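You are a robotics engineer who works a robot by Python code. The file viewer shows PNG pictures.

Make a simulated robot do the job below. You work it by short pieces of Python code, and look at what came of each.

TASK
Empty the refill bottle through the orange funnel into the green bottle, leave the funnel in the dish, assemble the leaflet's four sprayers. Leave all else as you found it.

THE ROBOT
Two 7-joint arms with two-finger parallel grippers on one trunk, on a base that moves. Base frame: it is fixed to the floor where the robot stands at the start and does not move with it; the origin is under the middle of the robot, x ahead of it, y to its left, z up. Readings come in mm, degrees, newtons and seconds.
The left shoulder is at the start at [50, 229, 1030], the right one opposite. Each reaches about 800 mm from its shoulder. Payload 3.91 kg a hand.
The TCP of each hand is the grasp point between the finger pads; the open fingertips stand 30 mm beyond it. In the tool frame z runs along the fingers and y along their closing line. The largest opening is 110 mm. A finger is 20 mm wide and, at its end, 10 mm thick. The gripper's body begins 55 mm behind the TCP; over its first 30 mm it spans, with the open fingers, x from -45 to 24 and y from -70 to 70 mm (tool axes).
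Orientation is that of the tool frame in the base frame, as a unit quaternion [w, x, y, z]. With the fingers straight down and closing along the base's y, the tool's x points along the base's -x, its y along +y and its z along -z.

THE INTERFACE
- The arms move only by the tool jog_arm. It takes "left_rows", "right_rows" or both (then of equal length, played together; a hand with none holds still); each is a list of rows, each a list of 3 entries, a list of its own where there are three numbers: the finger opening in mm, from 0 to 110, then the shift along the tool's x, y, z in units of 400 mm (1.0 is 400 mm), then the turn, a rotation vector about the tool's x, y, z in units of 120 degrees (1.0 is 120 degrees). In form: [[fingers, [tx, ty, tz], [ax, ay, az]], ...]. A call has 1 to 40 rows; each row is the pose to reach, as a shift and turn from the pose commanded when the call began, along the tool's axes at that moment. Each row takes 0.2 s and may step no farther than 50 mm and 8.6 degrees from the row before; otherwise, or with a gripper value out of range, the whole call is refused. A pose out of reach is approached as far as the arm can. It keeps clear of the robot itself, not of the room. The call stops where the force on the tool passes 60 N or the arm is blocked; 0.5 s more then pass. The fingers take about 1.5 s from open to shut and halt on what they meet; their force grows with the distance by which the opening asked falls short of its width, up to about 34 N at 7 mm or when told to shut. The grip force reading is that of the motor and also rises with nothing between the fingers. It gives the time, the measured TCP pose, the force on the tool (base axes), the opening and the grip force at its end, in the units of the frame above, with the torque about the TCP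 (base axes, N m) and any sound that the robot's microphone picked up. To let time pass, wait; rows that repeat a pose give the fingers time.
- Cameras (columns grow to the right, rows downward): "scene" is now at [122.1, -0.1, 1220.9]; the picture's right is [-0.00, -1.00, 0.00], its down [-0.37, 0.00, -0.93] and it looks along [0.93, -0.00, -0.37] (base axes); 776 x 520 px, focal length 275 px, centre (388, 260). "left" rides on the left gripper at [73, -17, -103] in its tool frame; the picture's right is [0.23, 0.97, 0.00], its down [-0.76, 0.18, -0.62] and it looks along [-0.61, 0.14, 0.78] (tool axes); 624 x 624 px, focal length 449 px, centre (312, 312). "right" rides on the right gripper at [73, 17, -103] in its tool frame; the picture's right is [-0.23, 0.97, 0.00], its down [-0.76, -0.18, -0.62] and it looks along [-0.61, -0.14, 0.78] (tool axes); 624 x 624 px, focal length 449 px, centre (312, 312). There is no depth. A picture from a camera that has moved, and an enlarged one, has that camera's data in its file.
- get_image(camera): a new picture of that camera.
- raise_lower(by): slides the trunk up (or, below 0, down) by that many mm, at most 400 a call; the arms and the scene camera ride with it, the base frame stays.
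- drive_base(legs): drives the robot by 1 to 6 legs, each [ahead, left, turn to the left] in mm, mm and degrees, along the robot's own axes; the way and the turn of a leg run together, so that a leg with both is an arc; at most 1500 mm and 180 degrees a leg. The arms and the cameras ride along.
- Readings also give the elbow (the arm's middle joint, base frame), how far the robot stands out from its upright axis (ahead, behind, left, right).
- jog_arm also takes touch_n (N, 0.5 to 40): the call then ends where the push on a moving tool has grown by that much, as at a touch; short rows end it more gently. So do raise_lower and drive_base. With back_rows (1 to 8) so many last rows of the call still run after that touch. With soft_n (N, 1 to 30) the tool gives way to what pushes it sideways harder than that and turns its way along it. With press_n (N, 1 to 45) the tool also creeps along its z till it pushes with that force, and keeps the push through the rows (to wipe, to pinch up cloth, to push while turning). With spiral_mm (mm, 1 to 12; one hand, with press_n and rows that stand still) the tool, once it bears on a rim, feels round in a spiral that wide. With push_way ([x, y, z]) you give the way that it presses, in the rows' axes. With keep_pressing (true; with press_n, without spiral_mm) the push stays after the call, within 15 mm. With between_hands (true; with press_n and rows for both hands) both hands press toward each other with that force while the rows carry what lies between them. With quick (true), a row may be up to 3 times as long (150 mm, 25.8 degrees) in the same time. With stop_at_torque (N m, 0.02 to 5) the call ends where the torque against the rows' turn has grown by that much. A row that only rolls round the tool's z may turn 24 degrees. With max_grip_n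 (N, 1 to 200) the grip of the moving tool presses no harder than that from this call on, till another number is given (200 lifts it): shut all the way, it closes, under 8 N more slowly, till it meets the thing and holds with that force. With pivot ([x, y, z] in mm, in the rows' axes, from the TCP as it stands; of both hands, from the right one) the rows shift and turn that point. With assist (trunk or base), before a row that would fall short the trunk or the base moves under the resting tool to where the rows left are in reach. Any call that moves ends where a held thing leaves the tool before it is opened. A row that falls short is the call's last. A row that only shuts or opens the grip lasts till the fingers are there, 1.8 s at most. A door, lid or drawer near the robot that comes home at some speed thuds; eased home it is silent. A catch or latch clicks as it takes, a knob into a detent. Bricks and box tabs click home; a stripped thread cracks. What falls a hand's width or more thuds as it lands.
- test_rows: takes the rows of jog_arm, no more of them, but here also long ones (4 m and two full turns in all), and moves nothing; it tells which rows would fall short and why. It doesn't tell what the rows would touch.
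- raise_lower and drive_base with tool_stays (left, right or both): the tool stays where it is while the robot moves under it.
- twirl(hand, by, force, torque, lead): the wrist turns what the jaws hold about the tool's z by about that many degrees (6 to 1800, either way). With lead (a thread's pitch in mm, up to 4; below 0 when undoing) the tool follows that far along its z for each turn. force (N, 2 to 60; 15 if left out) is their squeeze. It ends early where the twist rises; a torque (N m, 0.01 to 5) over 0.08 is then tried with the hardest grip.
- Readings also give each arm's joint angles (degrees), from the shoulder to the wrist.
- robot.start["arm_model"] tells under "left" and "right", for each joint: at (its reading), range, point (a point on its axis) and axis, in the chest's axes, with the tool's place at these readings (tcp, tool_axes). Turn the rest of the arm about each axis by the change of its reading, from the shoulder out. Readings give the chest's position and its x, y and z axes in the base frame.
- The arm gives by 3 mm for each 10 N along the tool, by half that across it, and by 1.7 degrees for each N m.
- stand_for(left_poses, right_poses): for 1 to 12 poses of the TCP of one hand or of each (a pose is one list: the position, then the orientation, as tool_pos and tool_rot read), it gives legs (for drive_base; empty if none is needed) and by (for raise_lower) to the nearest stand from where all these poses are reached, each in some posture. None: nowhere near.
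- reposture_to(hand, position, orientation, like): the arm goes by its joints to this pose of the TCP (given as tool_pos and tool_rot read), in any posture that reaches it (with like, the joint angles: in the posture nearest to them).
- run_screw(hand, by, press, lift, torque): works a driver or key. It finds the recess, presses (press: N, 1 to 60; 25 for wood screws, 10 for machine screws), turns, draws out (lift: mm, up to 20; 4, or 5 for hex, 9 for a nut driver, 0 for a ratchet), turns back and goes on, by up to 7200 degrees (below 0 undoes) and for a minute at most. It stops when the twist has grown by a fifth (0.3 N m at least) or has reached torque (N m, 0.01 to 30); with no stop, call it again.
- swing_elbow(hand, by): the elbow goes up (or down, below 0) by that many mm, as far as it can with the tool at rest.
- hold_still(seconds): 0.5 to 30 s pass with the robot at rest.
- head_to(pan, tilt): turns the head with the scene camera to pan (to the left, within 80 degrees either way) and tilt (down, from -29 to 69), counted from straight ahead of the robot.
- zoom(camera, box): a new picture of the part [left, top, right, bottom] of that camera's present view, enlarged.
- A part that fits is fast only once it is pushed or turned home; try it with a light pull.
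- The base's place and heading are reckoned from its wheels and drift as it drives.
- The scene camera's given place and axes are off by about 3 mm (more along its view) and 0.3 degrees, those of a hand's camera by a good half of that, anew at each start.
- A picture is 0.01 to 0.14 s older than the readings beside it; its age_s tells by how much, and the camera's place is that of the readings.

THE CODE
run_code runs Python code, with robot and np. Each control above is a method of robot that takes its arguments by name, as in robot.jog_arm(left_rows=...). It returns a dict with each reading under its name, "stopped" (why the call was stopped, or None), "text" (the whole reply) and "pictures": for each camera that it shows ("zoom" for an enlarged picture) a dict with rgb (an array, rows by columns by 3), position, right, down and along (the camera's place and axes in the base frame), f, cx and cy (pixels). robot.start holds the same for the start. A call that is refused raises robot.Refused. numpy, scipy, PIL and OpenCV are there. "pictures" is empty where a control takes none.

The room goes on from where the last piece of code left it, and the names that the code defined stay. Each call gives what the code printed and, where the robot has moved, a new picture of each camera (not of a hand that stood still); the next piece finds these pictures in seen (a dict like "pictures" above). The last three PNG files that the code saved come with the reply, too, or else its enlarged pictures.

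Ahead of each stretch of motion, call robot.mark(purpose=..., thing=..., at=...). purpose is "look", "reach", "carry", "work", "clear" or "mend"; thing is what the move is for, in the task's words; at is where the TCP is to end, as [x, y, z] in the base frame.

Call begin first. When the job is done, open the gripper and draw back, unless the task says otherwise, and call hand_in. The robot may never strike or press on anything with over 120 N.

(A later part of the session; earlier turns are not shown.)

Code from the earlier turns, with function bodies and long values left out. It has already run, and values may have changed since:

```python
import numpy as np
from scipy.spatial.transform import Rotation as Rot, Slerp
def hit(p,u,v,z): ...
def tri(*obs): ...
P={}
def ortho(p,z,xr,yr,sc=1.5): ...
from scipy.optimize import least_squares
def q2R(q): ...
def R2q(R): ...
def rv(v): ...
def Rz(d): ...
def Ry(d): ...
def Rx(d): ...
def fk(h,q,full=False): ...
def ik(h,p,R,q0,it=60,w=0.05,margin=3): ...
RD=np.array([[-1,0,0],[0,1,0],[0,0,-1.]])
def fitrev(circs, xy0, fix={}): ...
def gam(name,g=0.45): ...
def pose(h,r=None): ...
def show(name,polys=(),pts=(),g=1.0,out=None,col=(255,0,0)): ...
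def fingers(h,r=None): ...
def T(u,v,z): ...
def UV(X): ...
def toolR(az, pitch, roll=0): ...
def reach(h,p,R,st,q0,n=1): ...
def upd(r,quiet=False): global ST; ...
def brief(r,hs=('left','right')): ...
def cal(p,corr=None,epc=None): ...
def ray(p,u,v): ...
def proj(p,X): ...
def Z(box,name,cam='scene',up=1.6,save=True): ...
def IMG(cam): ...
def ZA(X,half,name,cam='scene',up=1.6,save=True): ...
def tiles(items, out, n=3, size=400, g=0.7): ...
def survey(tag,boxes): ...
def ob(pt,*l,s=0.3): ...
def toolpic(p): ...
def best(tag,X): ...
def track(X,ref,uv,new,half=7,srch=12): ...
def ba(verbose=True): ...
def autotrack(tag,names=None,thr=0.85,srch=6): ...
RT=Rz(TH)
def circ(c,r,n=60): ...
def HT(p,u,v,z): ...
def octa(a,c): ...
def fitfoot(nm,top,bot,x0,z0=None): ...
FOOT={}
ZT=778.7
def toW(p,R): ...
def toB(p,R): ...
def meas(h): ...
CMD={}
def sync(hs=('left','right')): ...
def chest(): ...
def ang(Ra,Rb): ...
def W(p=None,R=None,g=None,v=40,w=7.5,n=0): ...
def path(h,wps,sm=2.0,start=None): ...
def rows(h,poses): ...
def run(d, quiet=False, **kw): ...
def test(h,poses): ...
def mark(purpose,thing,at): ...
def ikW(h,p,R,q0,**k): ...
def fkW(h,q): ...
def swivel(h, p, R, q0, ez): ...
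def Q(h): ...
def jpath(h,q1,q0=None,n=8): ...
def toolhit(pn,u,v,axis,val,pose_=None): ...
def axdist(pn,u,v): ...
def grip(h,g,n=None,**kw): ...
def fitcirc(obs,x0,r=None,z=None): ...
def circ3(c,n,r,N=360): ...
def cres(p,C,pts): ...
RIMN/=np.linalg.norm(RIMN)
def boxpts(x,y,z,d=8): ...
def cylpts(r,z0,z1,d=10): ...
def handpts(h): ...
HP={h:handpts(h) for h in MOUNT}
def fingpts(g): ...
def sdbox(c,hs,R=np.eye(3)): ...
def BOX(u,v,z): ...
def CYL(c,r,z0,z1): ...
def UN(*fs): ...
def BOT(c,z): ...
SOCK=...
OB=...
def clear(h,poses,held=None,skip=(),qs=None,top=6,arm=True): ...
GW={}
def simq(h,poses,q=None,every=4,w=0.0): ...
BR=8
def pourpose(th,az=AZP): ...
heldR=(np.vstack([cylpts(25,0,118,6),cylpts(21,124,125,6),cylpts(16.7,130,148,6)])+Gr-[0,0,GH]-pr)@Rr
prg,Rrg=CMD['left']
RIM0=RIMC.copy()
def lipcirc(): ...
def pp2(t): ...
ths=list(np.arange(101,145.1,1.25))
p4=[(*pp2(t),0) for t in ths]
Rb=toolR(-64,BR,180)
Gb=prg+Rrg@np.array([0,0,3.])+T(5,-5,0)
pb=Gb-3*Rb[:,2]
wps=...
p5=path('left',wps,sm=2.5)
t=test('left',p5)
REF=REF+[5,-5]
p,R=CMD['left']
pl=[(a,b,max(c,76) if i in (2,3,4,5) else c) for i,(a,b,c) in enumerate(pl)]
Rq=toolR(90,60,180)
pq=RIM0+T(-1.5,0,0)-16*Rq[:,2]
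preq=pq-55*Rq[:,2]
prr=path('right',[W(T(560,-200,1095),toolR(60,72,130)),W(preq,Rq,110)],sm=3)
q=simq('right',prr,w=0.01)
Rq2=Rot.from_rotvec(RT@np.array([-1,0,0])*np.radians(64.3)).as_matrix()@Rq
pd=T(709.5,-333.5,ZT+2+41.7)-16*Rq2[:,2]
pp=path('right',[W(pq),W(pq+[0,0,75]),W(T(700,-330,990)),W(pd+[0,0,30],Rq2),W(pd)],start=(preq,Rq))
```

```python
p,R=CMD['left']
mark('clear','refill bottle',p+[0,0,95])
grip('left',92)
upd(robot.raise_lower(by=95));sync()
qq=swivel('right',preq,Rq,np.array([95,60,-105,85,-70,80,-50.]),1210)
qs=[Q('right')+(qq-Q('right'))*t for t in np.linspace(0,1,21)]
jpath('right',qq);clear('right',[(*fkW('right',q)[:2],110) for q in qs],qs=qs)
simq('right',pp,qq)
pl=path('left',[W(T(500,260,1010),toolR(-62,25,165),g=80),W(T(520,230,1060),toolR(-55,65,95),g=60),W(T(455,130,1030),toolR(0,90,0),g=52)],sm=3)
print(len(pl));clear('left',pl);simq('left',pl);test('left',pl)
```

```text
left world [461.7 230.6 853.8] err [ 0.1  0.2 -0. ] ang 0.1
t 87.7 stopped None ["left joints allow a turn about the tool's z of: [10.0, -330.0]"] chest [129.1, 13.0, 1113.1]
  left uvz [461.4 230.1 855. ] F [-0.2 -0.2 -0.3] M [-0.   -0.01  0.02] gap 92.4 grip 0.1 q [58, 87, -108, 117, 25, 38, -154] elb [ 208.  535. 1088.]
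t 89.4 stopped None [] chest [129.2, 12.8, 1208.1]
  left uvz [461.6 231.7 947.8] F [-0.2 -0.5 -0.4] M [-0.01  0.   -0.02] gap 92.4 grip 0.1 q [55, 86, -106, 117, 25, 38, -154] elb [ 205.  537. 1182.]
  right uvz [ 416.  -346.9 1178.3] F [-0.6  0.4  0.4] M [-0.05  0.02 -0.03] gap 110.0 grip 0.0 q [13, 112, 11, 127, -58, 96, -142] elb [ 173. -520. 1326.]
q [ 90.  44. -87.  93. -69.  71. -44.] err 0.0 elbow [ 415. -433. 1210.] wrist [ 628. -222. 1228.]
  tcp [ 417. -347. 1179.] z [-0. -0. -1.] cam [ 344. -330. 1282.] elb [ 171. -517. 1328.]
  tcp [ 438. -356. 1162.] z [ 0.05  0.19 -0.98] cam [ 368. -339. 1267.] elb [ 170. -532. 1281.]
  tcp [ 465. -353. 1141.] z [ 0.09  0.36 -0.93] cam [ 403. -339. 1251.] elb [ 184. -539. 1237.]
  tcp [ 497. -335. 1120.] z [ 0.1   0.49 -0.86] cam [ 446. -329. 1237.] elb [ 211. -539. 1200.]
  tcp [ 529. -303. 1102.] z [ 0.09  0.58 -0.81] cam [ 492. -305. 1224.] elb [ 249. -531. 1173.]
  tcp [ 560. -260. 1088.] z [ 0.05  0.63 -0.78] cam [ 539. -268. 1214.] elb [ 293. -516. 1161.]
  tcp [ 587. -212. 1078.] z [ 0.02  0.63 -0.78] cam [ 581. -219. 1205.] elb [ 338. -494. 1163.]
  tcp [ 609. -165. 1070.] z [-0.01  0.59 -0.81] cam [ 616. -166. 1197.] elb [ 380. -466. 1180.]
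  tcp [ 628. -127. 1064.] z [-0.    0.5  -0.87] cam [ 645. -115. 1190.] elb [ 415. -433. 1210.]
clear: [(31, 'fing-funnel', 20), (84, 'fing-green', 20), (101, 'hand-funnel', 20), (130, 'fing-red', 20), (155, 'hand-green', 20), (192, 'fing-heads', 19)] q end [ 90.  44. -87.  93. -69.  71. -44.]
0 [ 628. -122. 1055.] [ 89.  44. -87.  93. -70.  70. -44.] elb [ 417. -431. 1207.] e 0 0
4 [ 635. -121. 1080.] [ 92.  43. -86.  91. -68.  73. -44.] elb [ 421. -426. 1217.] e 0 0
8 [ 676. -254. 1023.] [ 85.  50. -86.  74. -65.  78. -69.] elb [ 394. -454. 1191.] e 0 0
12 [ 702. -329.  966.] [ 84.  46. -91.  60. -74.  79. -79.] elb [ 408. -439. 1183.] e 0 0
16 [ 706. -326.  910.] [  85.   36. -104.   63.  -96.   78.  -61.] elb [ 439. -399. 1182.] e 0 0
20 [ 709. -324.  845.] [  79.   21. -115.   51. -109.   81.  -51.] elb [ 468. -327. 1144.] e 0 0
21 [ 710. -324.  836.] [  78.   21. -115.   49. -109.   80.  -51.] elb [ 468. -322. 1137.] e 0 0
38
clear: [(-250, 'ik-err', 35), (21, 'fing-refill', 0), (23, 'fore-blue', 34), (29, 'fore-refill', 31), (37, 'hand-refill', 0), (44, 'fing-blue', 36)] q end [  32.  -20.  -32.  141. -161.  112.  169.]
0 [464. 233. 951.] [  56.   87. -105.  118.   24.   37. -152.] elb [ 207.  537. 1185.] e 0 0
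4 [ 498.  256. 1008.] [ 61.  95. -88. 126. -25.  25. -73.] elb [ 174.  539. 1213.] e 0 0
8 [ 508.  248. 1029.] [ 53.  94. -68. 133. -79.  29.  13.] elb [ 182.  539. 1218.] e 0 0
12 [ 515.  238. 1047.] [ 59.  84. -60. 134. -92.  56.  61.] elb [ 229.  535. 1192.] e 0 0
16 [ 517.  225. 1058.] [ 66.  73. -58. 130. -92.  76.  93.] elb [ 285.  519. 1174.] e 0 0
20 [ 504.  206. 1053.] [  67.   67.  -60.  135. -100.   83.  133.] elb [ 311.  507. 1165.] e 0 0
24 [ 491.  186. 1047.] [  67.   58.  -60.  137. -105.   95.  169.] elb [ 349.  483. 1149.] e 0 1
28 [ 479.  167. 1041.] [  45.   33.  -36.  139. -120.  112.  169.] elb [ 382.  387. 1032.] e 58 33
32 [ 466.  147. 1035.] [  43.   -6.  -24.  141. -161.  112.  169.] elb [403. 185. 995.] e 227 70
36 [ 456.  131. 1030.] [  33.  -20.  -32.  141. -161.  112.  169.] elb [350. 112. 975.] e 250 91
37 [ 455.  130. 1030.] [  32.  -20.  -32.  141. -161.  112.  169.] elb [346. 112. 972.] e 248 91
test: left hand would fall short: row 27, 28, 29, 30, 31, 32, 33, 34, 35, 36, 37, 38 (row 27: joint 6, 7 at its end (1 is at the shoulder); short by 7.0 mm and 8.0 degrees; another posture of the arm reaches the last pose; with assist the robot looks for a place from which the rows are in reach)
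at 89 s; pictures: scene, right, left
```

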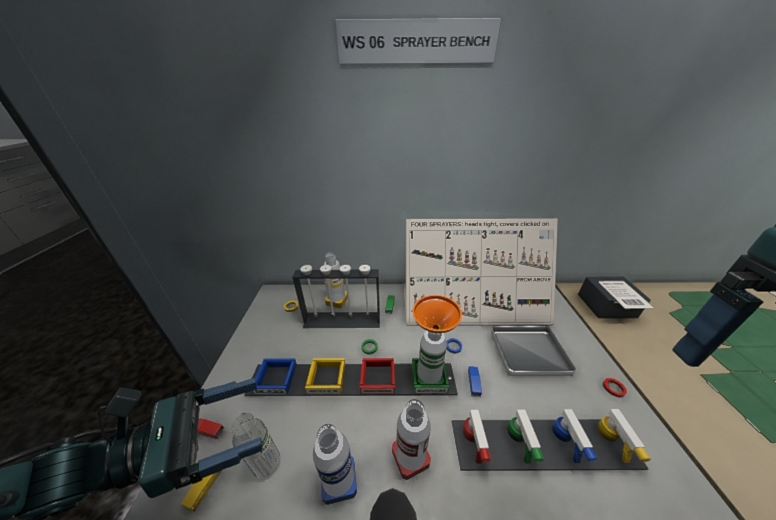

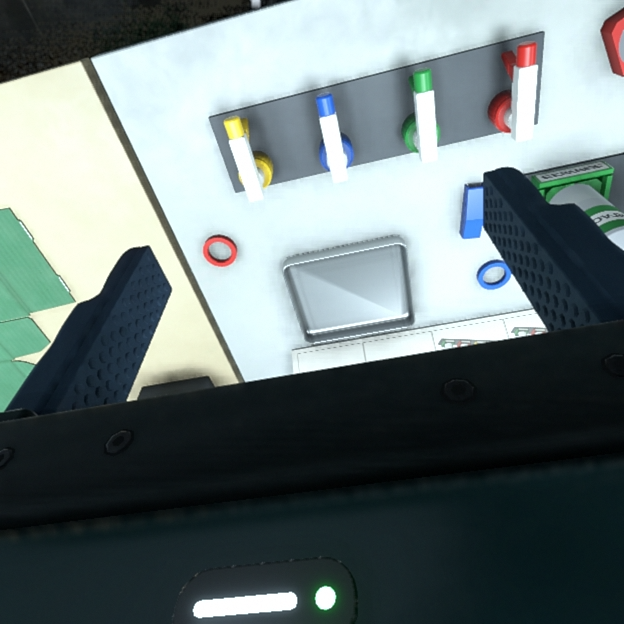

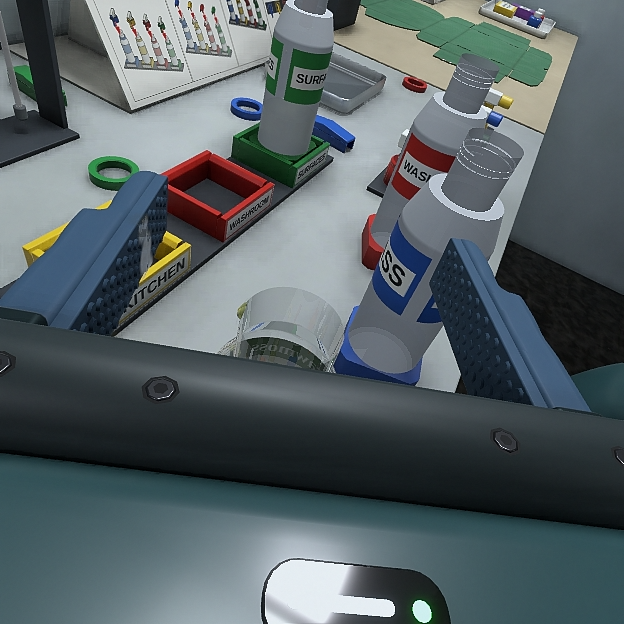

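```python
GC=np.array([882,-4.5]);GCY=-7.5
def SPR(c): return UN(BOT(c,783),CYL(c,19,940,1000),BOX((c[0]-72,c[0]+16),(c[1]-11,c[1]+11),(985,1010)))
OBF={k:OB[k] for k in ('table','wall','holder','rack','leaflet','leaffoot')}
OBF.update({c:SPR(SOCK[c]) for c in SOCK})
def gpose(beta,lam,yaw,roll,s):
    R=Rz(GCY+yaw)@Rx(-lam)@Ry(-(90-beta))@RD@Rz(roll)
    c=np.r_[GC,0]+Rz(GCY)@[s,0,0];c[2]=ZT+9
    p=c-22*R[:,2]
    low=(fingpts(32)@R.T+p)[:,2].min();p=p+[0,0,max(0,ZT+1.5-low)]
    return p,R
out=[]
FP=fingpts(32)
for h in ('left','right'):
 for beta in (30,35,40,45,50,60,70,80,90,100):
  for lam in (-25,-15,-8,0,8,15,25):
   for yaw in (-15,-7,0,7,15):
    if np.hypot(lam,yaw)>26: continue
    for roll in (0,180):
     for s_ in (-26,-15,0,15):
        p,R=gpose(beta,lam,yaw,roll,s_);X=np.vstack([HP[h],FP[FP[:,2]<0]])@R.T+p
        d={k:f(X).min() for k,f in OBF.items() if k!='blue'};k=min(d,key=d.get)
        d2=min(v for kk,v in d.items() if kk not in('red','yellow'))
        out.append((round(d[k],1),round(d2,1),k,h,beta,lam,yaw,roll,s_,(p-190*R[:,2]).round(0).tolist()))
out.sort(key=lambda o:-o[0])
for o in out[:14]: print(o)
print()
for o in [o for o in out if np.hypot(o[5],o[6])<=11][:8]: print(o)
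print()
out.sort(key=lambda o:-o[1])
for o in out[:8]: print(o)
for o in [o for o in out if np.hypot(o[5],o[6])<=11][:8]: print(o)
```

```text
(np.float64(9.1), np.float64(9.1), 'leaflet', 'left', 100, 8, 15, 0, 15, [930.0, 27.0, 1000.0])
(np.float64(7.9), np.float64(7.9), 'rack', 'right', 80, 25, -7, 0, 15, [883.0, 88.0, 989.0])
(np.float64(5.4), np.float64(5.4), 'rack', 'left', 90, 15, 15, 180, 15, [890.0, 48.0, 999.0])
(np.float64(4.5), np.float64(4.5), 'leaflet', 'left', 100, 8, 7, 0, 15, [934.0, 22.0, 1000.0])
(np.float64(4.2), np.float64(4.2), 'rack', 'right', 90, 15, -15, 180, 0, [903.0, 46.0, 999.0])
(np.float64(3.6), np.float64(3.6), 'wall', 'right', 100, 15, -15, 180, -15, [922.0, 33.0, 998.0])
(np.float64(2.9), np.float64(2.9), 'wall', 'right', 90, 15, 15, 180, 15, [890.0, 48.0, 999.0])
(np.float64(2.8), np.float64(2.8), 'leaflet', 'left', 100, 8, 15, 0, 0, [915.0, 29.0, 1000.0])
(np.float64(2.8), np.float64(2.8), 'wall', 'right', 90, 15, 7, 180, 15, [897.0, 48.0, 999.0])
(np.float64(2.6), np.float64(2.6), 'wall', 'right', 90, 25, 7, 180, 15, [898.0, 83.0, 991.0])
(np.float64(2.5), np.float64(2.5), 'wall', 'left', 90, 15, 7, 180, 15, [897.0, 48.0, 999.0])
(np.float64(2.4), np.float64(2.4), 'leaflet', 'left', 100, 0, 15, 0, 0, [918.0, 0.0, 999.0])
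(np.float64(2.4), np.float64(2.4), 'rack', 'right', 90, 25, -7, 180, 0, [904.0, 82.0, 991.0])
(np.float64(2.4), np.float64(2.4), 'rack', 'right', 100, 15, -7, 180, -15, [916.0, 41.0, 998.0])

(np.float64(4.5), np.float64(4.5), 'leaflet', 'left', 100, 8, 7, 0, 15, [934.0, 22.0, 1000.0])
(np.float64(1.4), np.float64(1.4), 'leaflet', 'left', 100, 8, 7, 0, 0, [919.0, 24.0, 1000.0])
(np.float64(1.1), np.float64(1.1), 'leaflet', 'left', 100, 8, 7, 0, -26, [893.0, 28.0, 1000.0])
(np.float64(1.1), np.float64(1.1), 'wall', 'right', 90, 8, 0, 180, 15, [901.0, 23.0, 1002.0])
(np.float64(0.9), np.float64(0.9), 'leaflet', 'left', 90, 8, -7, 180, 0, [889.0, 24.0, 1002.0])
(np.float64(0.9), np.float64(0.9), 'leaflet', 'right', 90, 8, -7, 180, 0, [889.0, 24.0, 1002.0])
(np.float64(0.8), np.float64(0.8), 'wall', 'right', 90, 8, -7, 180, 15, [904.0, 22.0, 1002.0])
(np.float64(0.2), np.float64(0.2), 'leaflet', 'left', 100, 0, 7, 0, 15, [934.0, -7.0, 999.0])

(np.float64(9.1), np.float64(9.1), 'leaflet', 'left', 100, 8, 15, 0, 15, [930.0, 27.0, 1000.0])
(np.float64(7.9), np.float64(7.9), 'rack', 'right', 80, 25, -7, 0, 15, [883.0, 88.0, 989.0])
(np.float64(5.4), np.float64(5.4), 'rack', 'left', 90, 15, 15, 180, 15, [890.0, 48.0, 999.0])
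(np.float64(4.5), np.float64(4.5), 'leaflet', 'left', 100, 8, 7, 0, 15, [934.0, 22.0, 1000.0])
(np.float64(4.2), np.float64(4.2), 'rack', 'right', 90, 15, -15, 180, 0, [903.0, 46.0, 999.0])
(np.float64(3.6), np.float64(3.6), 'wall', 'right', 100, 15, -15, 180, -15, [922.0, 33.0, 998.0])
(np.float64(2.9), np.float64(2.9), 'wall', 'right', 90, 15, 15, 180, 15, [890.0, 48.0, 999.0])
(np.float64(2.8), np.float64(2.8), 'leaflet', 'left', 100, 8, 15, 0, 0, [915.0, 29.0, 1000.0])
(np.float64(4.5), np.float64(4.5), 'leaflet', 'left', 100, 8, 7, 0, 15, [934.0, 22.0, 1000.0])
(np.float64(1.4), np.float64(1.4), 'leaflet', 'left', 100, 8, 7, 0, 0, [919.0, 24.0, 1000.0])
(np.float64(1.1), np.float64(1.1), 'leaflet', 'left', 100, 8, 7, 0, -26, [893.0, 28.0, 1000.0])
(np.float64(1.1), np.float64(1.1), 'wall', 'right', 90, 8, 0, 180, 15, [901.0, 23.0, 1002.0])
(np.float64(0.9), np.float64(0.9), 'leaflet', 'left', 90, 8, -7, 180, 0, [889.0, 24.0, 1002.0])
(np.float64(0.9), np.float64(0.9), 'leaflet', 'right', 90, 8, -7, 180, 0, [889.0, 24.0, 1002.0])
(np.float64(0.8), np.float64(0.8), 'wall', 'right', 90, 8, -7, 180, 15, [904.0, 22.0, 1002.0])
(np.float64(0.2), np.float64(0.2), 'leaflet', 'left', 100, 0, 7, 0, 15, [934.0, -7.0, 999.0])
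at 89 s; pictures: none, as the robot has not moved
```

```python
print('wall base',HT('g2',445,680,0),HT('g2',572,693,0),HT('k2',3,208,0),HT('k2',230,233,0))
X,e=tri((P['f5'],319,52),(P['f4'],849,93));print(UV(X),e)
Z([0,0,300,300],'w1','left');gam('w1',0.7)
ZA(T(880,0,860),110,'w2');gam('w2',0.6)
Z([230,0,530,200],'w3');gam('w3',0.6)
```

```text
wall base [998.1  701.92   0.  ] [997.92 853.2    0.  ] [998.58 745.48   0.  ] [999.38 854.52   0.  ]
[850.55 244.88 782.96] [0.74, 0.74]
at 89 s; pictures: w1.png, w2.png, w3.png
```

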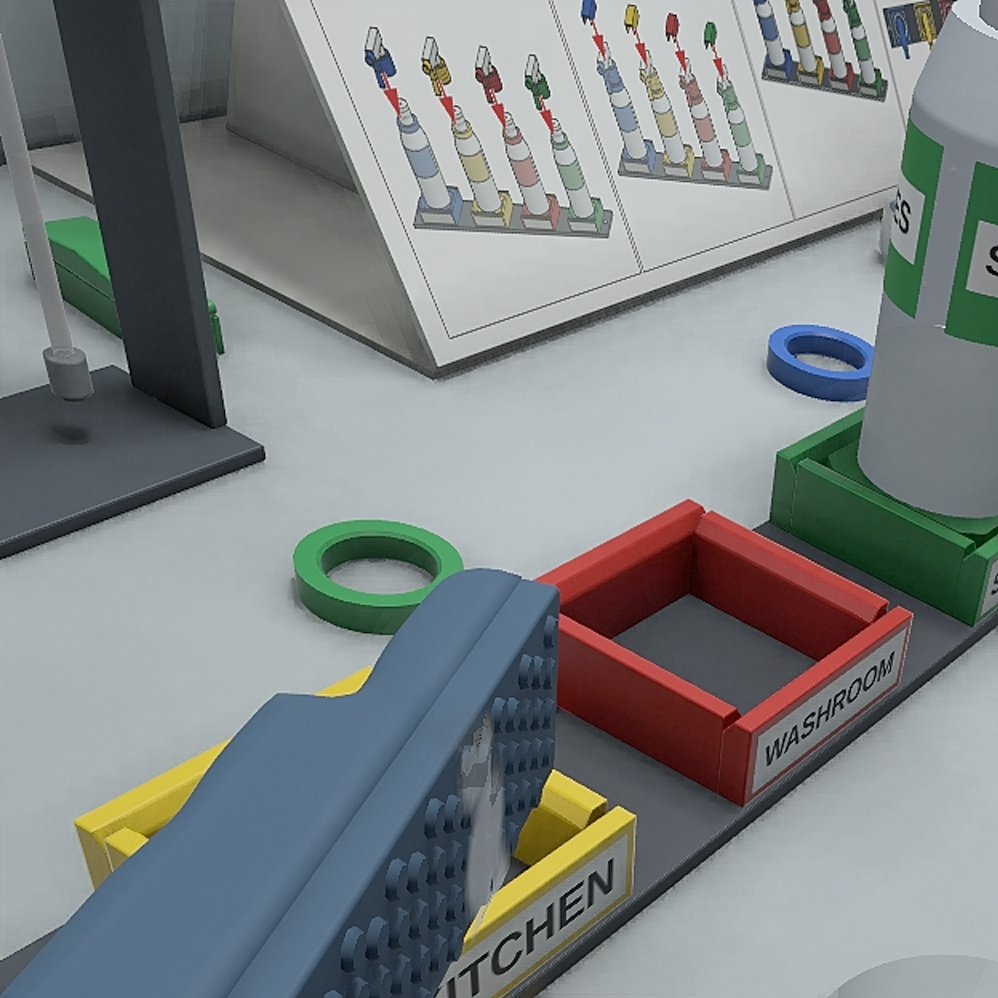

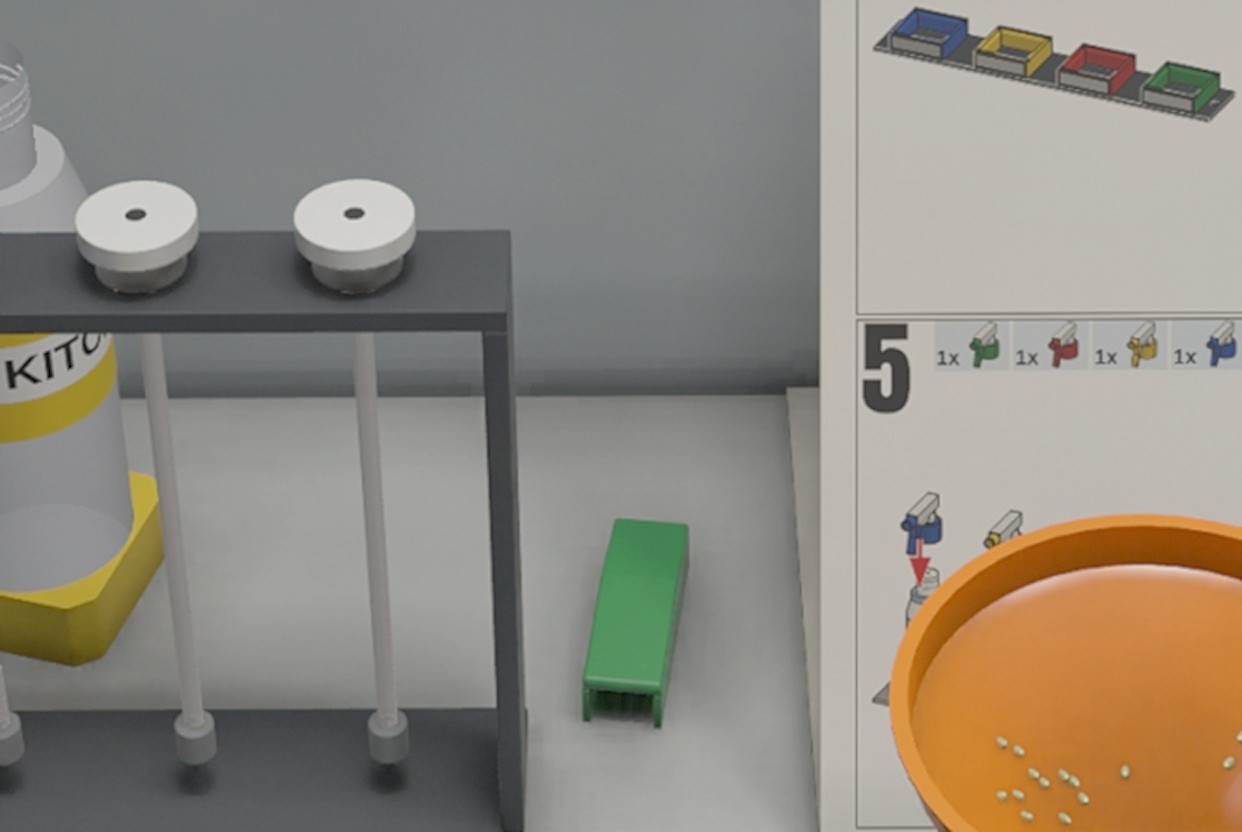

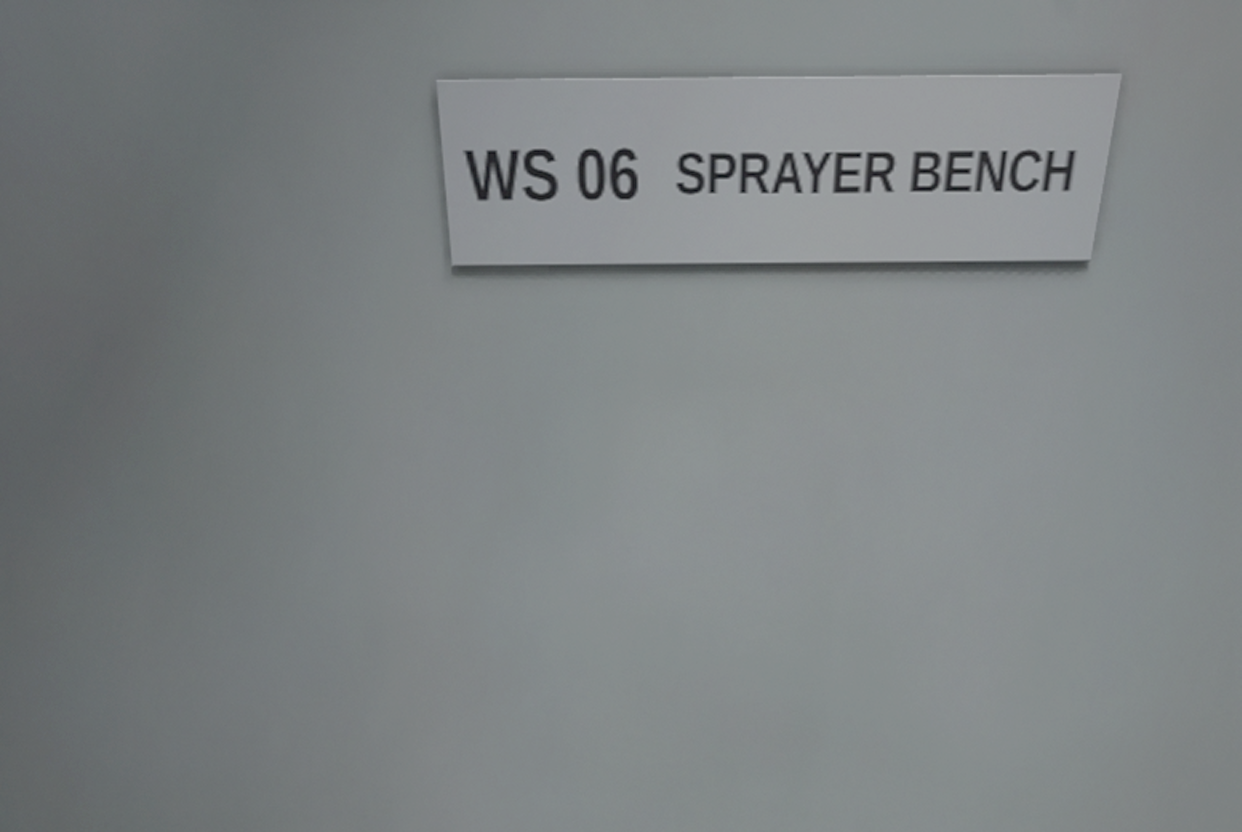

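```python
from scipy.optimize import differential_evolution
OB['wall']=OBF['wall']=BOX((998,1100),(-2000,900),(0,2000))
OB['rack']=OBF['rack']=UN(BOX((794,851),(25.5,245),(ZT,783)),BOX((807,839),(25.5,32),(ZT,951)),BOX((807,839),(239,245),(ZT,951)),BOX((807,839),(25.5,245),(944,951)))
OBF['leaflet']=OB['leaflet']=sdbox(np.array([879,-261,908.]),np.array([2.5,210,156.]),Ry(31))
def elbows(sh,wr):
    d=wr-sh;L=np.linalg.norm(d)
    if L>600: return None
    a=(311**2-301**2+L*L)/(2*L);rr=np.sqrt(311**2-a*a);n=d/L;e1=np.array([0,0,1.])-n*n[2];e1/=np.linalg.norm(e1);e2=np.cross(n,e1)
    return [sh+a*n+rr*(np.cos(t)*e1+np.sin(t)*e2) for t in np.radians([-50,0,50])]
def hclear(h,p,R,g,obs,sh=None,det=False):
    FP=fingpts(g);X=np.vstack([HP[h][::2],FP[FP[:,2]<5]])@R.T+p;d={k:f(X).min() for k,f in obs.items() if k!='table'}
    d['table']=obs['table'](HP[h][::2]@R.T+p).min()
    if sh is not None:
        wr=p-190*R[:,2];es=elbows(sh,wr)
        if es is None: d['reach']=(600-np.linalg.norm(wr-sh))
        else: d['fore']=max(min(f(e+(wr-e)*np.linspace(0.3,1,8)[:,None]).min() for f in obs.values()) for e in es)-42
    return ({k:round(v) for k,v in d.items() if v<30} if det else min(d.values()))
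def poseA(x,roll):
    beta,lam,yaw,s,off=x
    R=Rz(GCY+yaw)@Rx(-lam)@Ry(-(90-beta))@RD@Rz(roll);c=np.r_[GC,0]+Rz(GCY)@[s,0,0]+[0,off,ZT+9];p=c-22*R[:,2]
    g=32+2*abs(off)+0.6*abs(yaw);low=(fingpts(g)@R.T+p)[:,2].min();return p+[0,0,max(0,ZT+1.5-low)],R,g
for h in ('left','right'):
  for roll in (0,180):
    s=differential_evolution(lambda x:-hclear(h,*poseA(x,roll),OBF),[(65,95),(0,10),(-25,25),(-25,22),(0,22)],popsize=8,maxiter=14,seed=1,polish=False)
    p,R,g=poseA(s.x,roll);print('grip',h,roll,round(-s.fun,1),s.x.round(0),hclear(h,p,R,g,OBF,det=True),(p-190*R[:,2]).round(0))
def poseE(x):
    az,beta,roll=x;R=Rz(az)@Ry(-(90-beta))@RD@Rz(roll);FP=fingpts(0)@R.T;i=np.argmin(FP[:,2]);return np.array([860,-1.5,ZT+15])-FP[FP[:,2]<FP[i,2]+1.5].mean(0),R,0
OBN={k:OBF[k] for k in ('table','wall','holder','rack','leaflet','leaffoot')};OBN.update({c:BOT(SOCK[c],783) for c in SOCK})
for nm,obs in (('heads on',OBF),('no heads',OBN)):
  for h,sh in (('left',np.array([265,339,1200.])),('right',np.array([265,-119,1200.]))):
    for rr in ((-150,-30),(30,150)):
        s=differential_evolution(lambda x:-hclear(h,*poseE(x),obs,sh),[(-35,50),(35,85),rr],popsize=8,maxiter=10,seed=1,polish=False)
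        p,R,g=poseE(s.x);print('drag',nm,h,round(-s.fun,1),s.x.round(0),hclear(h,p,R,g,obs,sh,det=True),(p-190*R[:,2]).round(0))
```

```text
grip left 0 16.2 [94.  2. 25. 20. 17.] {'rack': 27, 'leaflet': 16} [ 914.   21. 1002.]
grip left 180 7.4 [86.  9. 16. 20. 22.] {'wall': 7, 'rack': 8, 'leaflet': 19} [ 883.   45. 1006.]
grip right 0 4.6 [ 78.   9. -22.  22.   4.] {'rack': 5, 'leaflet': 12} [ 882.   48. 1001.]
grip right 180 12.9 [ 82.  10. -25.  19.  21.] {'wall': 14, 'rack': 13, 'leaflet': 25} [ 895.   59. 1005.]
drag heads on left -1.4 [ -16.   48. -106.] {'rack': -1, 'red': 27, 'reach': -1} [726.  33. 965.]
drag heads on left -1.2 [-19.  45.  72.] {'rack': -1, 'red': 20, 'fore': 0} [718.  42. 957.]
drag heads on right 12.4 [ 37.  49. -75.] {'rack': 13, 'leaflet': 12, 'fore': 13} [749. -81. 967.]
drag heads on right 12.8 [27. 48. 91.] {'rack': 13, 'leaflet': 18, 'fore': 13} [735. -65. 964.]
drag no heads left -1.1 [ -19.   50. -100.] {'rack': -1, 'reach': -1} [732.  40. 968.]
drag no heads left -1.2 [-23.  49.  74.] {'rack': -1} [733.  48. 967.]
drag no heads right 18.2 [ 29.  42. -87.] {'rack': 19, 'leaflet': 18, 'green': 24, 'fore': 20} [724. -79. 949.]
drag no heads right 19.8 [25. 42. 94.] {'rack': 20, 'leaflet': 22, 'green': 22, 'fore': 20} [719. -69. 949.]
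at 89 s; pictures: none, as the robot has not moved
```

```python
def repost(h,p,R,like):
    pb_,Rb_=toB(p,R)
    r=robot.reposture_to(hand=h,position=[float(x) for x in pb_],orientation=R2q(Rb_),like=[float(x) for x in like]);upd(r,True)
    pm,Rm=meas(h);print(h,'world',UV(pm).round(1),'err',UV(pm-p).round(1),'ang %.1f'%ang(R,Rm));brief(r,[h])
    CMD[h]=(p+0.5*(pm-p),R) if np.linalg.norm(pm-p)<3 else (pm,Rm);return r
mark('reach','orange funnel',preq)
repost('right',preq,Rq,qq)
ZA(RIM0,70,'a','right');show('a',[circ3(RIM0,RIMN,46.3)])
ZA(RIM0+[0,0,20],80,'b');show('b',[circ3(RIM0,RIMN,46.3)])
```

```text
right world [ 627.6 -127.5 1063.8] err [-0.5 -0.4 -0.1] ang 0.3
t 92.7 stopped None [] chest [129.2, 12.8, 1208.3]
  right uvz [ 628.2 -126.5 1064.1] F [-0.4 -1.1 -0.1] M [-0.05  0.02  0.04] gap 110.0 grip 0.0 q [88, 44, -84, 93, -71, 73, -44] elb [ 417. -432. 1203.]
at 93 s; pictures: scene, right, a.png, b.png
```

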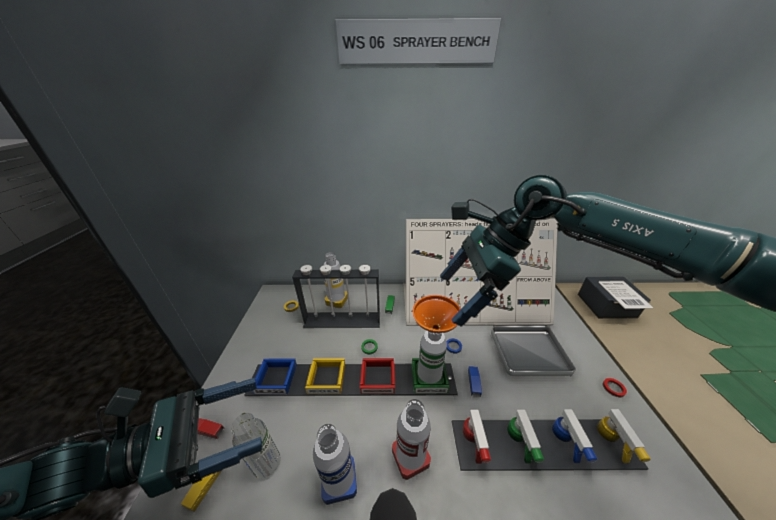

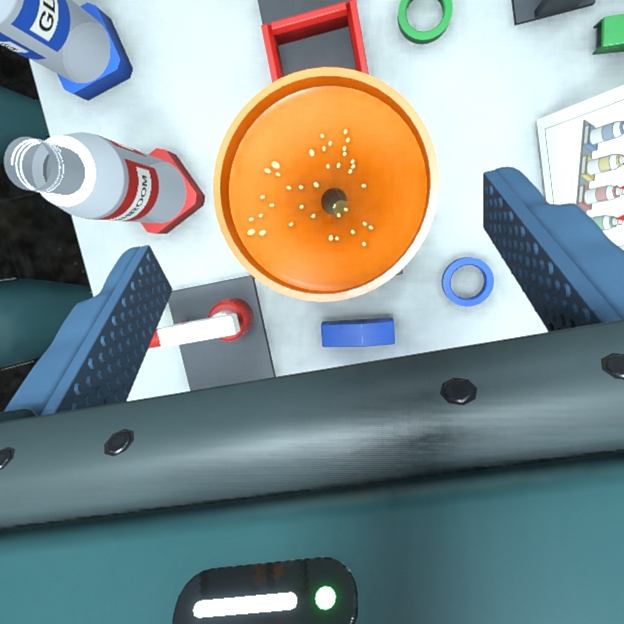

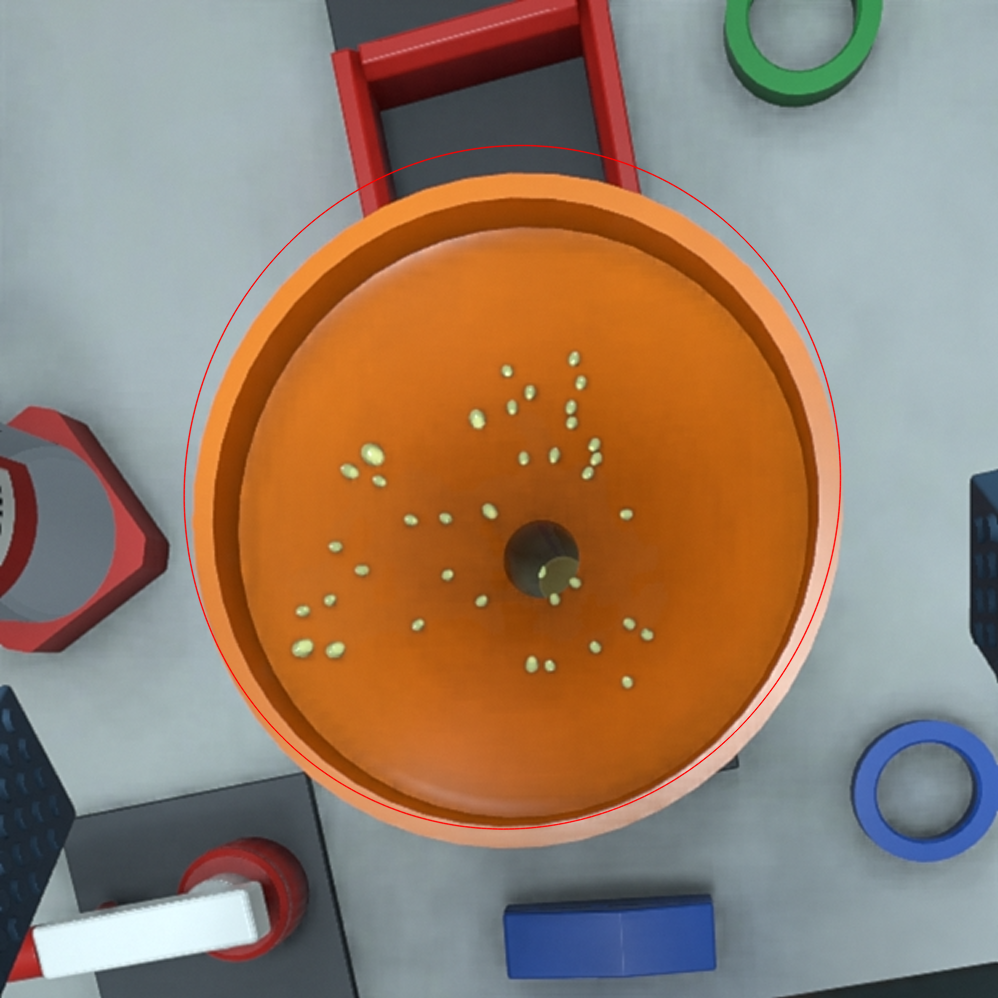

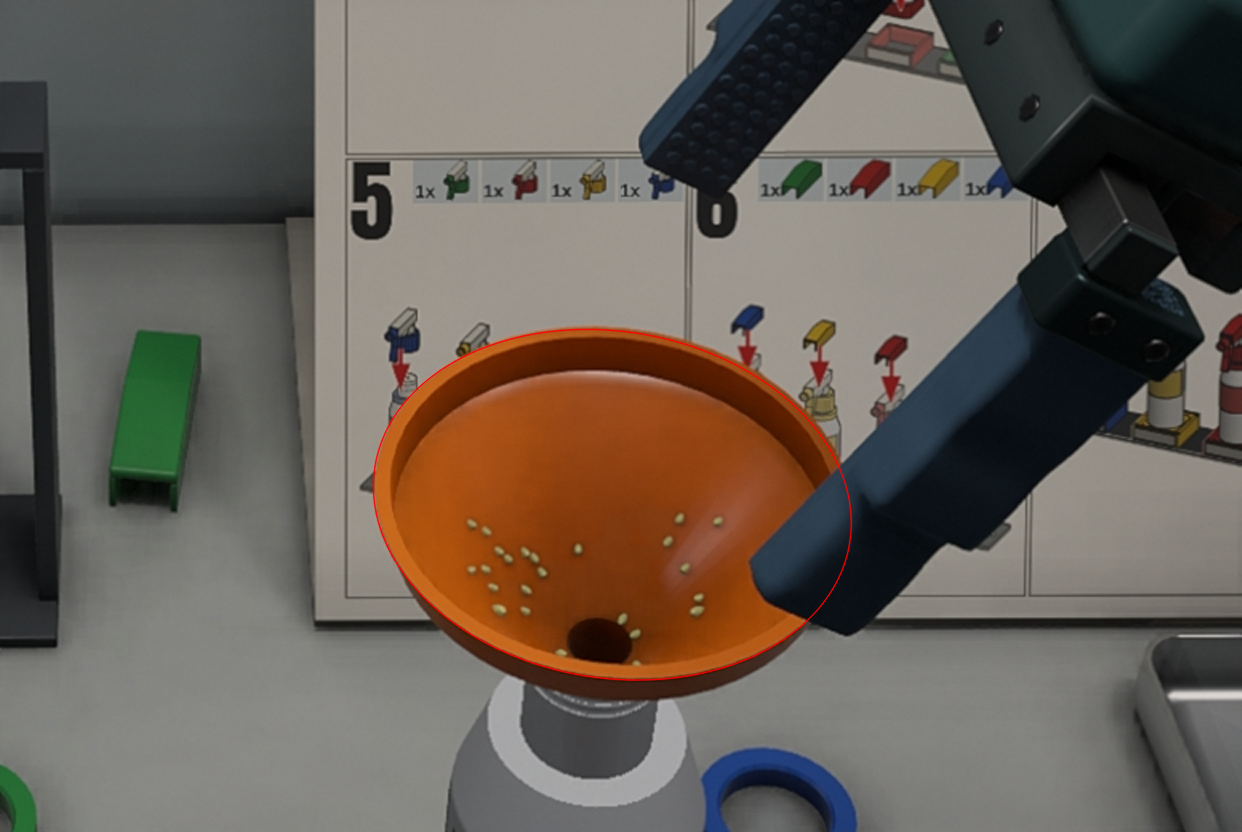

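```python
from scipy.ndimage import map_coordinates, gaussian_filter
def edgefit(pics,model,x0,srch=(4,2,1),sig=None,feat=None,out=None,minstr=2.0):
    # model(x)-> list of (polyline Nx3, sign); sign +1: feature rises along the left normal in the image; 0: any
    x=np.array(x0,float);x00=x.copy()
    ims=[]
    for p in pics:
        im=p['rgb'].astype(np.float32);im=feat(im)[...,None] if feat else im
        ims.append(gaussian_filter(im,(1.3,1.3,0)))
    for sr in srch:
        tg=[]
        for p,im in zip(pics,ims):
            c=cal(p);L=model(x,p);X=np.vstack([l[:-1]*0.5+l[1:]*0.5 for l in L]);D=np.vstack([np.diff(proj(p,l),axis=0) for l in L])
            uv=proj(p,X);n=np.stack([D[:,1],-D[:,0]],1);n/=np.linalg.norm(n,axis=1)[:,None]+1e-9
            sc=p['f']/np.median((X-c['position'])@c['along']);ts=np.arange(-sr*sc,sr*sc+0.1,0.5)
            S=uv[:,None]+n[:,None]*ts[None,:,None]-0.5
            prof=np.stack([map_coordinates(im[...,k],[S[...,1],S[...,0]],order=1,mode='nearest') for k in range(im.shape[2])],-1)
            g=np.linalg.norm(np.gradient(prof,axis=1),axis=2)*2;g2=g*np.exp(-0.5*(ts/(sr*sc*1.2))**2)
            i=g2.argmax(1);st=g[np.arange(len(i)),i];H,Wd=im.shape[:2]
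            ok=(st>minstr)&(i>0)&(i<len(ts)-1)&(uv[:,0]>5)&(uv[:,1]>5)&(uv[:,0]<Wd-5)&(uv[:,1]<H-5)
            tg.append((uv+n*ts[i][:,None],n,ok,sc))
        def res(xx):
            o=[]
            for p,(t,n,ok,sc) in zip(pics,tg):
                X=np.vstack([l[:-1]*0.5+l[1:]*0.5 for l in model(xx,p)]);o.append((((proj(p,X)-t)*n).sum(1)/sc)[ok])
            return np.concatenate(o+[0.2*(xx-x00)/np.array(sig if sig is not None else [20]*len(xx))])
        s=least_squares(res,x,loss='cauchy',f_scale=max(0.12,sr/8));x=s.x
    r=s.fun[:-len(x)];print('fit',x.round(2),'n',len(r),'inl %.2f'%(np.abs(r)<0.3).mean())
    if out:
        for p,o in zip(pics,out):
            if o: show(p,model(x,p),out=o,g=0.8)
    return x
x=edgefit([P['a']],lambda x,p:[circ3(T(*x),RIMN,46.3,90)],UV(RIM0)+[0.5,-3,-2],srch=(1.5,1))
rimR=T(*x);rimR=rimR+(rimR-P['a']['position'])*0
pq=rimR-16*Rq[:,2]
mark('reach','orange funnel',pq)
run({'right':path('right',[W(pq,v=18)])})
r=grip('right',0,12)
ZA(RIM0,70,'a','right');ZA(RIM0,70,'b')
```

```text
fit [ 629.71  -94.66 1000.95] n 90 inl 1.00
right world [ 629.9 -102.1 1014.6] err [ 0.2  0.6 -0.2] ang 0.2
t 94.3 stopped None ["right joints allow a turn about the tool's z of: [250.0, -130.0]"] chest [129.1, 12.7, 1207.7]
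  right uvz [ 631.2  -99.6 1015.5] F [-0.8  0.3  1.1] M [ 0.    0.   -0.02] gap 110.0 grip 0.0 q [84, 41, -87, 92, -74, 67, -43] elb [ 426. -415. 1185.]
right world [ 629.6 -102.3 1015.6] err [-0.2  0.2  0.9] ang 0.1
t 96.8 stopped None ["right joints allow a turn about the tool's z of: [250.0, -130.0]"] chest [129.1, 12.7, 1207.7]
  right uvz [ 630.1 -100.9 1016.7] F [ 0.1 -0.3  0.3] M [0.02 0.01 0.01] gap 86.2 grip 9.3 q [84, 41, -87, 92, -74, 67, -43] elb [ 427. -417. 1188.]
at 97 s; pictures: scene, right, a.png, b.png
```

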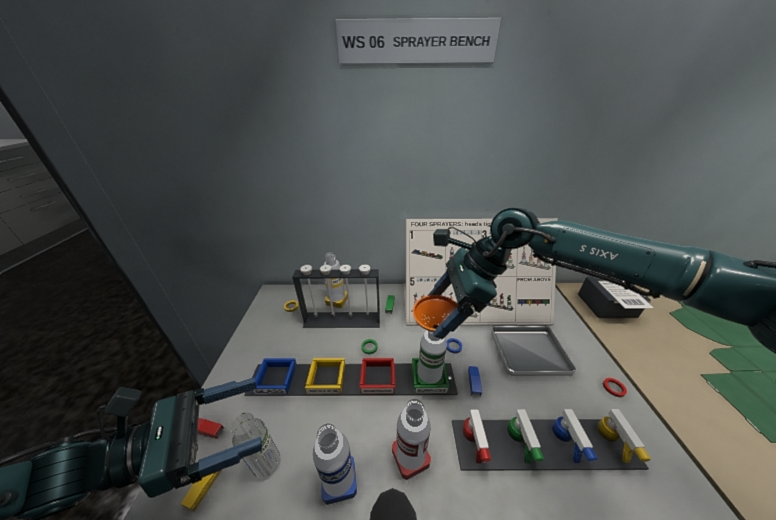

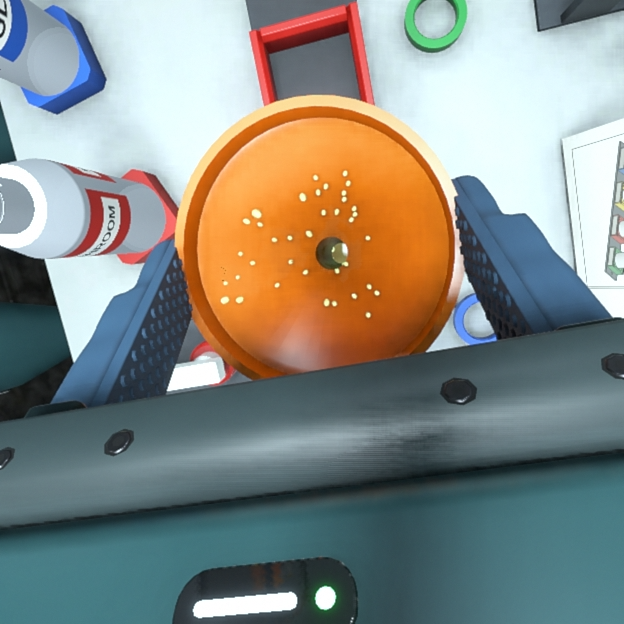

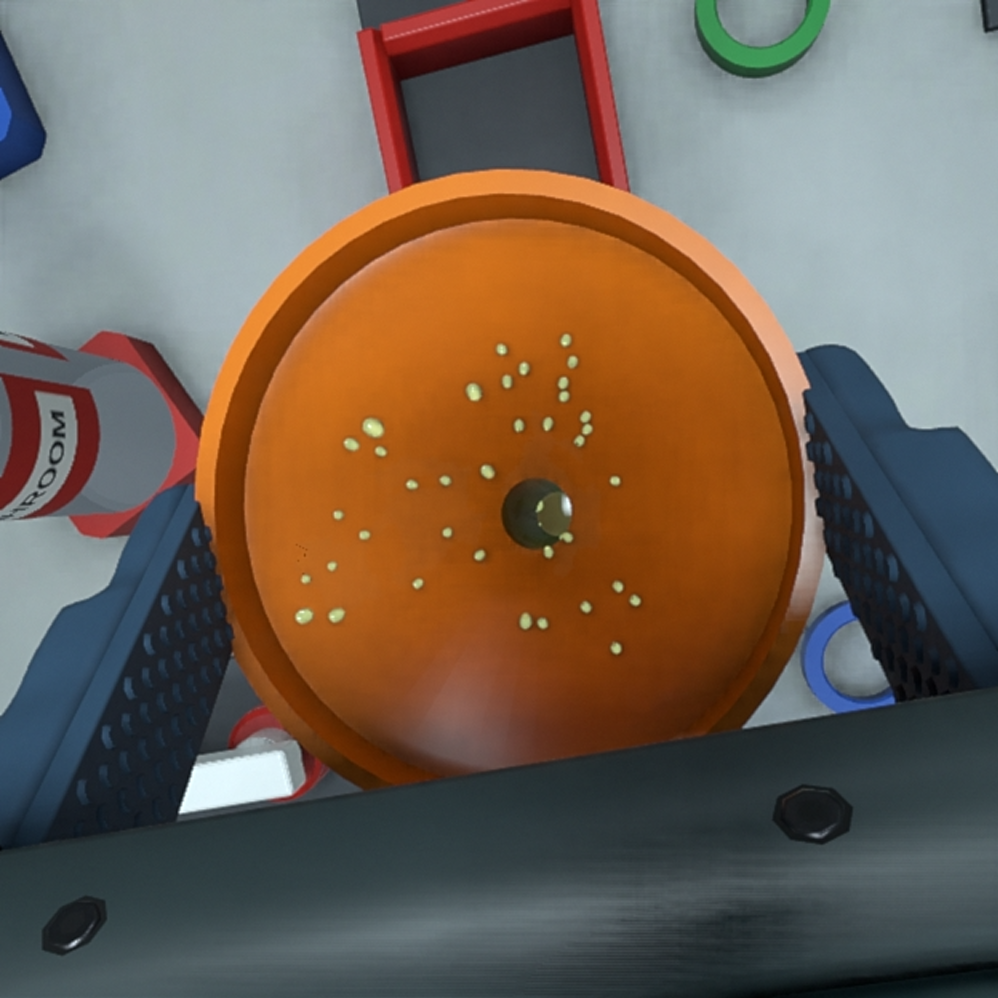

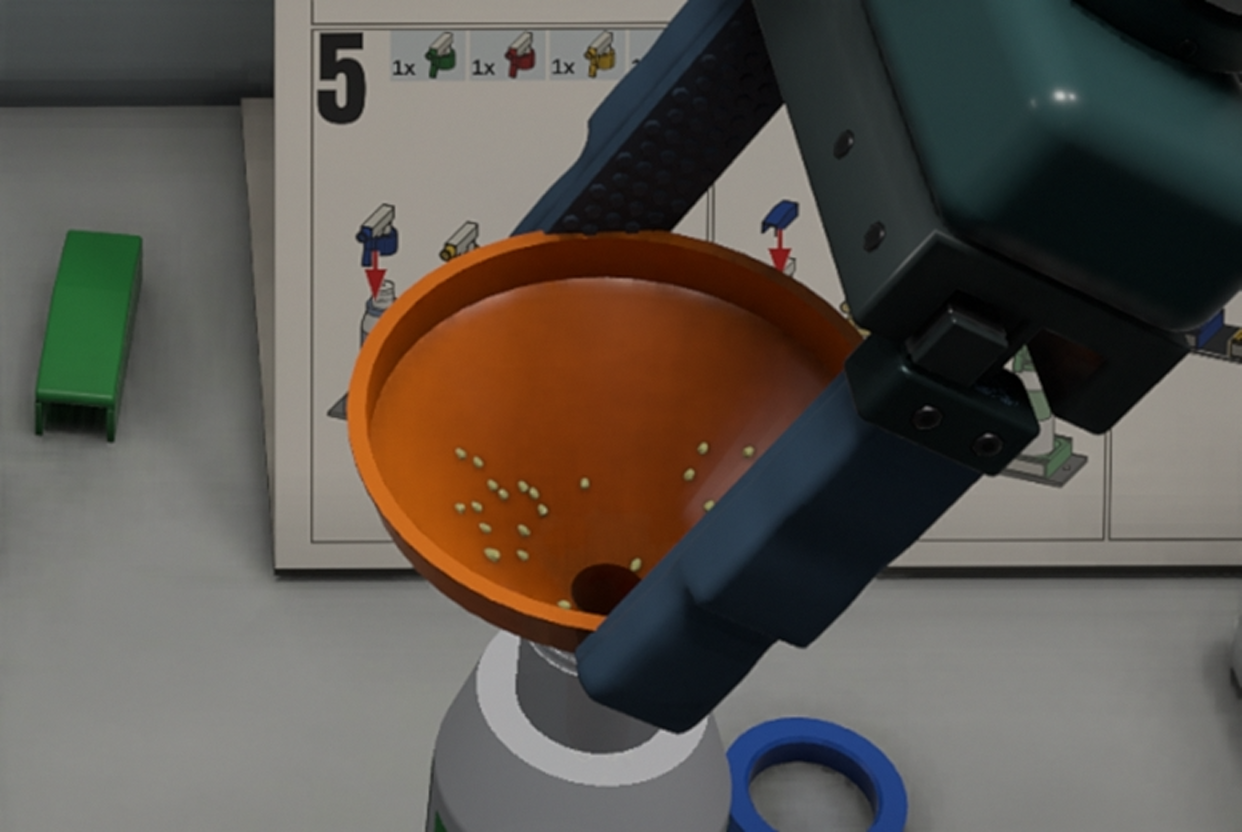

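```python
pq,Rq_=CMD['right'];GW['right']=86
rim_t=Rq_.T@(rimR-pq);ax_t=Rq_.T@RIMN
heldF=(np.vstack([cylpts(46,0,0.1,6),cylpts(43.3,-10,-10.1,6),cylpts(25,-27,-27.1,6),cylpts(7,-45,-84,6)])+rimR-pq)@Rq_
Rq2=Rot.from_rotvec(RT@np.array([-1,0,0])*np.radians(64)).as_matrix()@Rq
print(UV(Rq2@ax_t))
pd=T(709.5,-335,ZT+2+39.6)-Rq2@rim_t
Rmid=Rot.from_rotvec(RT@np.array([-1,0,0])*np.radians(12)).as_matrix()@Rq
pp=path('right',[W(pq+[0,0,80],v=22),W(T(690,-290,1000),Rmid,v=36),W(pd+[0,0,45],Rq2,w=6),W(pd+[0,0,10],v=16)],sm=2.5);print(len(pp))
clear('right',pp[5:],held=heldF,skip=('funnel','dish'));t=test('right',pp);assert 'every row' in t
mark('carry','orange funnel',pd)
run({'right':pp},max_grip_n=16)
ZA(T(710,-360,800),90,'a','right');ZA(T(710,-360,810),80,'b')
```

```text
[-0.04  0.91  0.41]
24
clear: [(8, 'held-table', 18), (24, 'held-green', 0), (34, 'fing-table', 18), (46, 'fing-leaffoot', 18), (48, 'fing-leaflet', 18), (56, 'held-leaffoot', 18)] q end [  78.   22. -113.   51. -111.   81.  -52.]
test: every row is in reach
right world [ 709.9 -325.5  843.4] err [ 0.4  0.3 -0.1] ang 0.2
t 101.9 stopped None ["right joints allow a turn about the tool's z of: [230.0, -120.0]"] chest [128.4, 12.6, 1207.7]
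  right uvz [ 710.5 -323.9  843.6] F [ 0.1 -0.1 -0.8] M [-0.01  0.02 -0.01] gap 85.4 grip 14.9 q [78, 22, -112, 50, -112, 82, -52] elb [ 465. -330. 1137.]
at 102 s; pictures: scene, right, a.png, b.png
```

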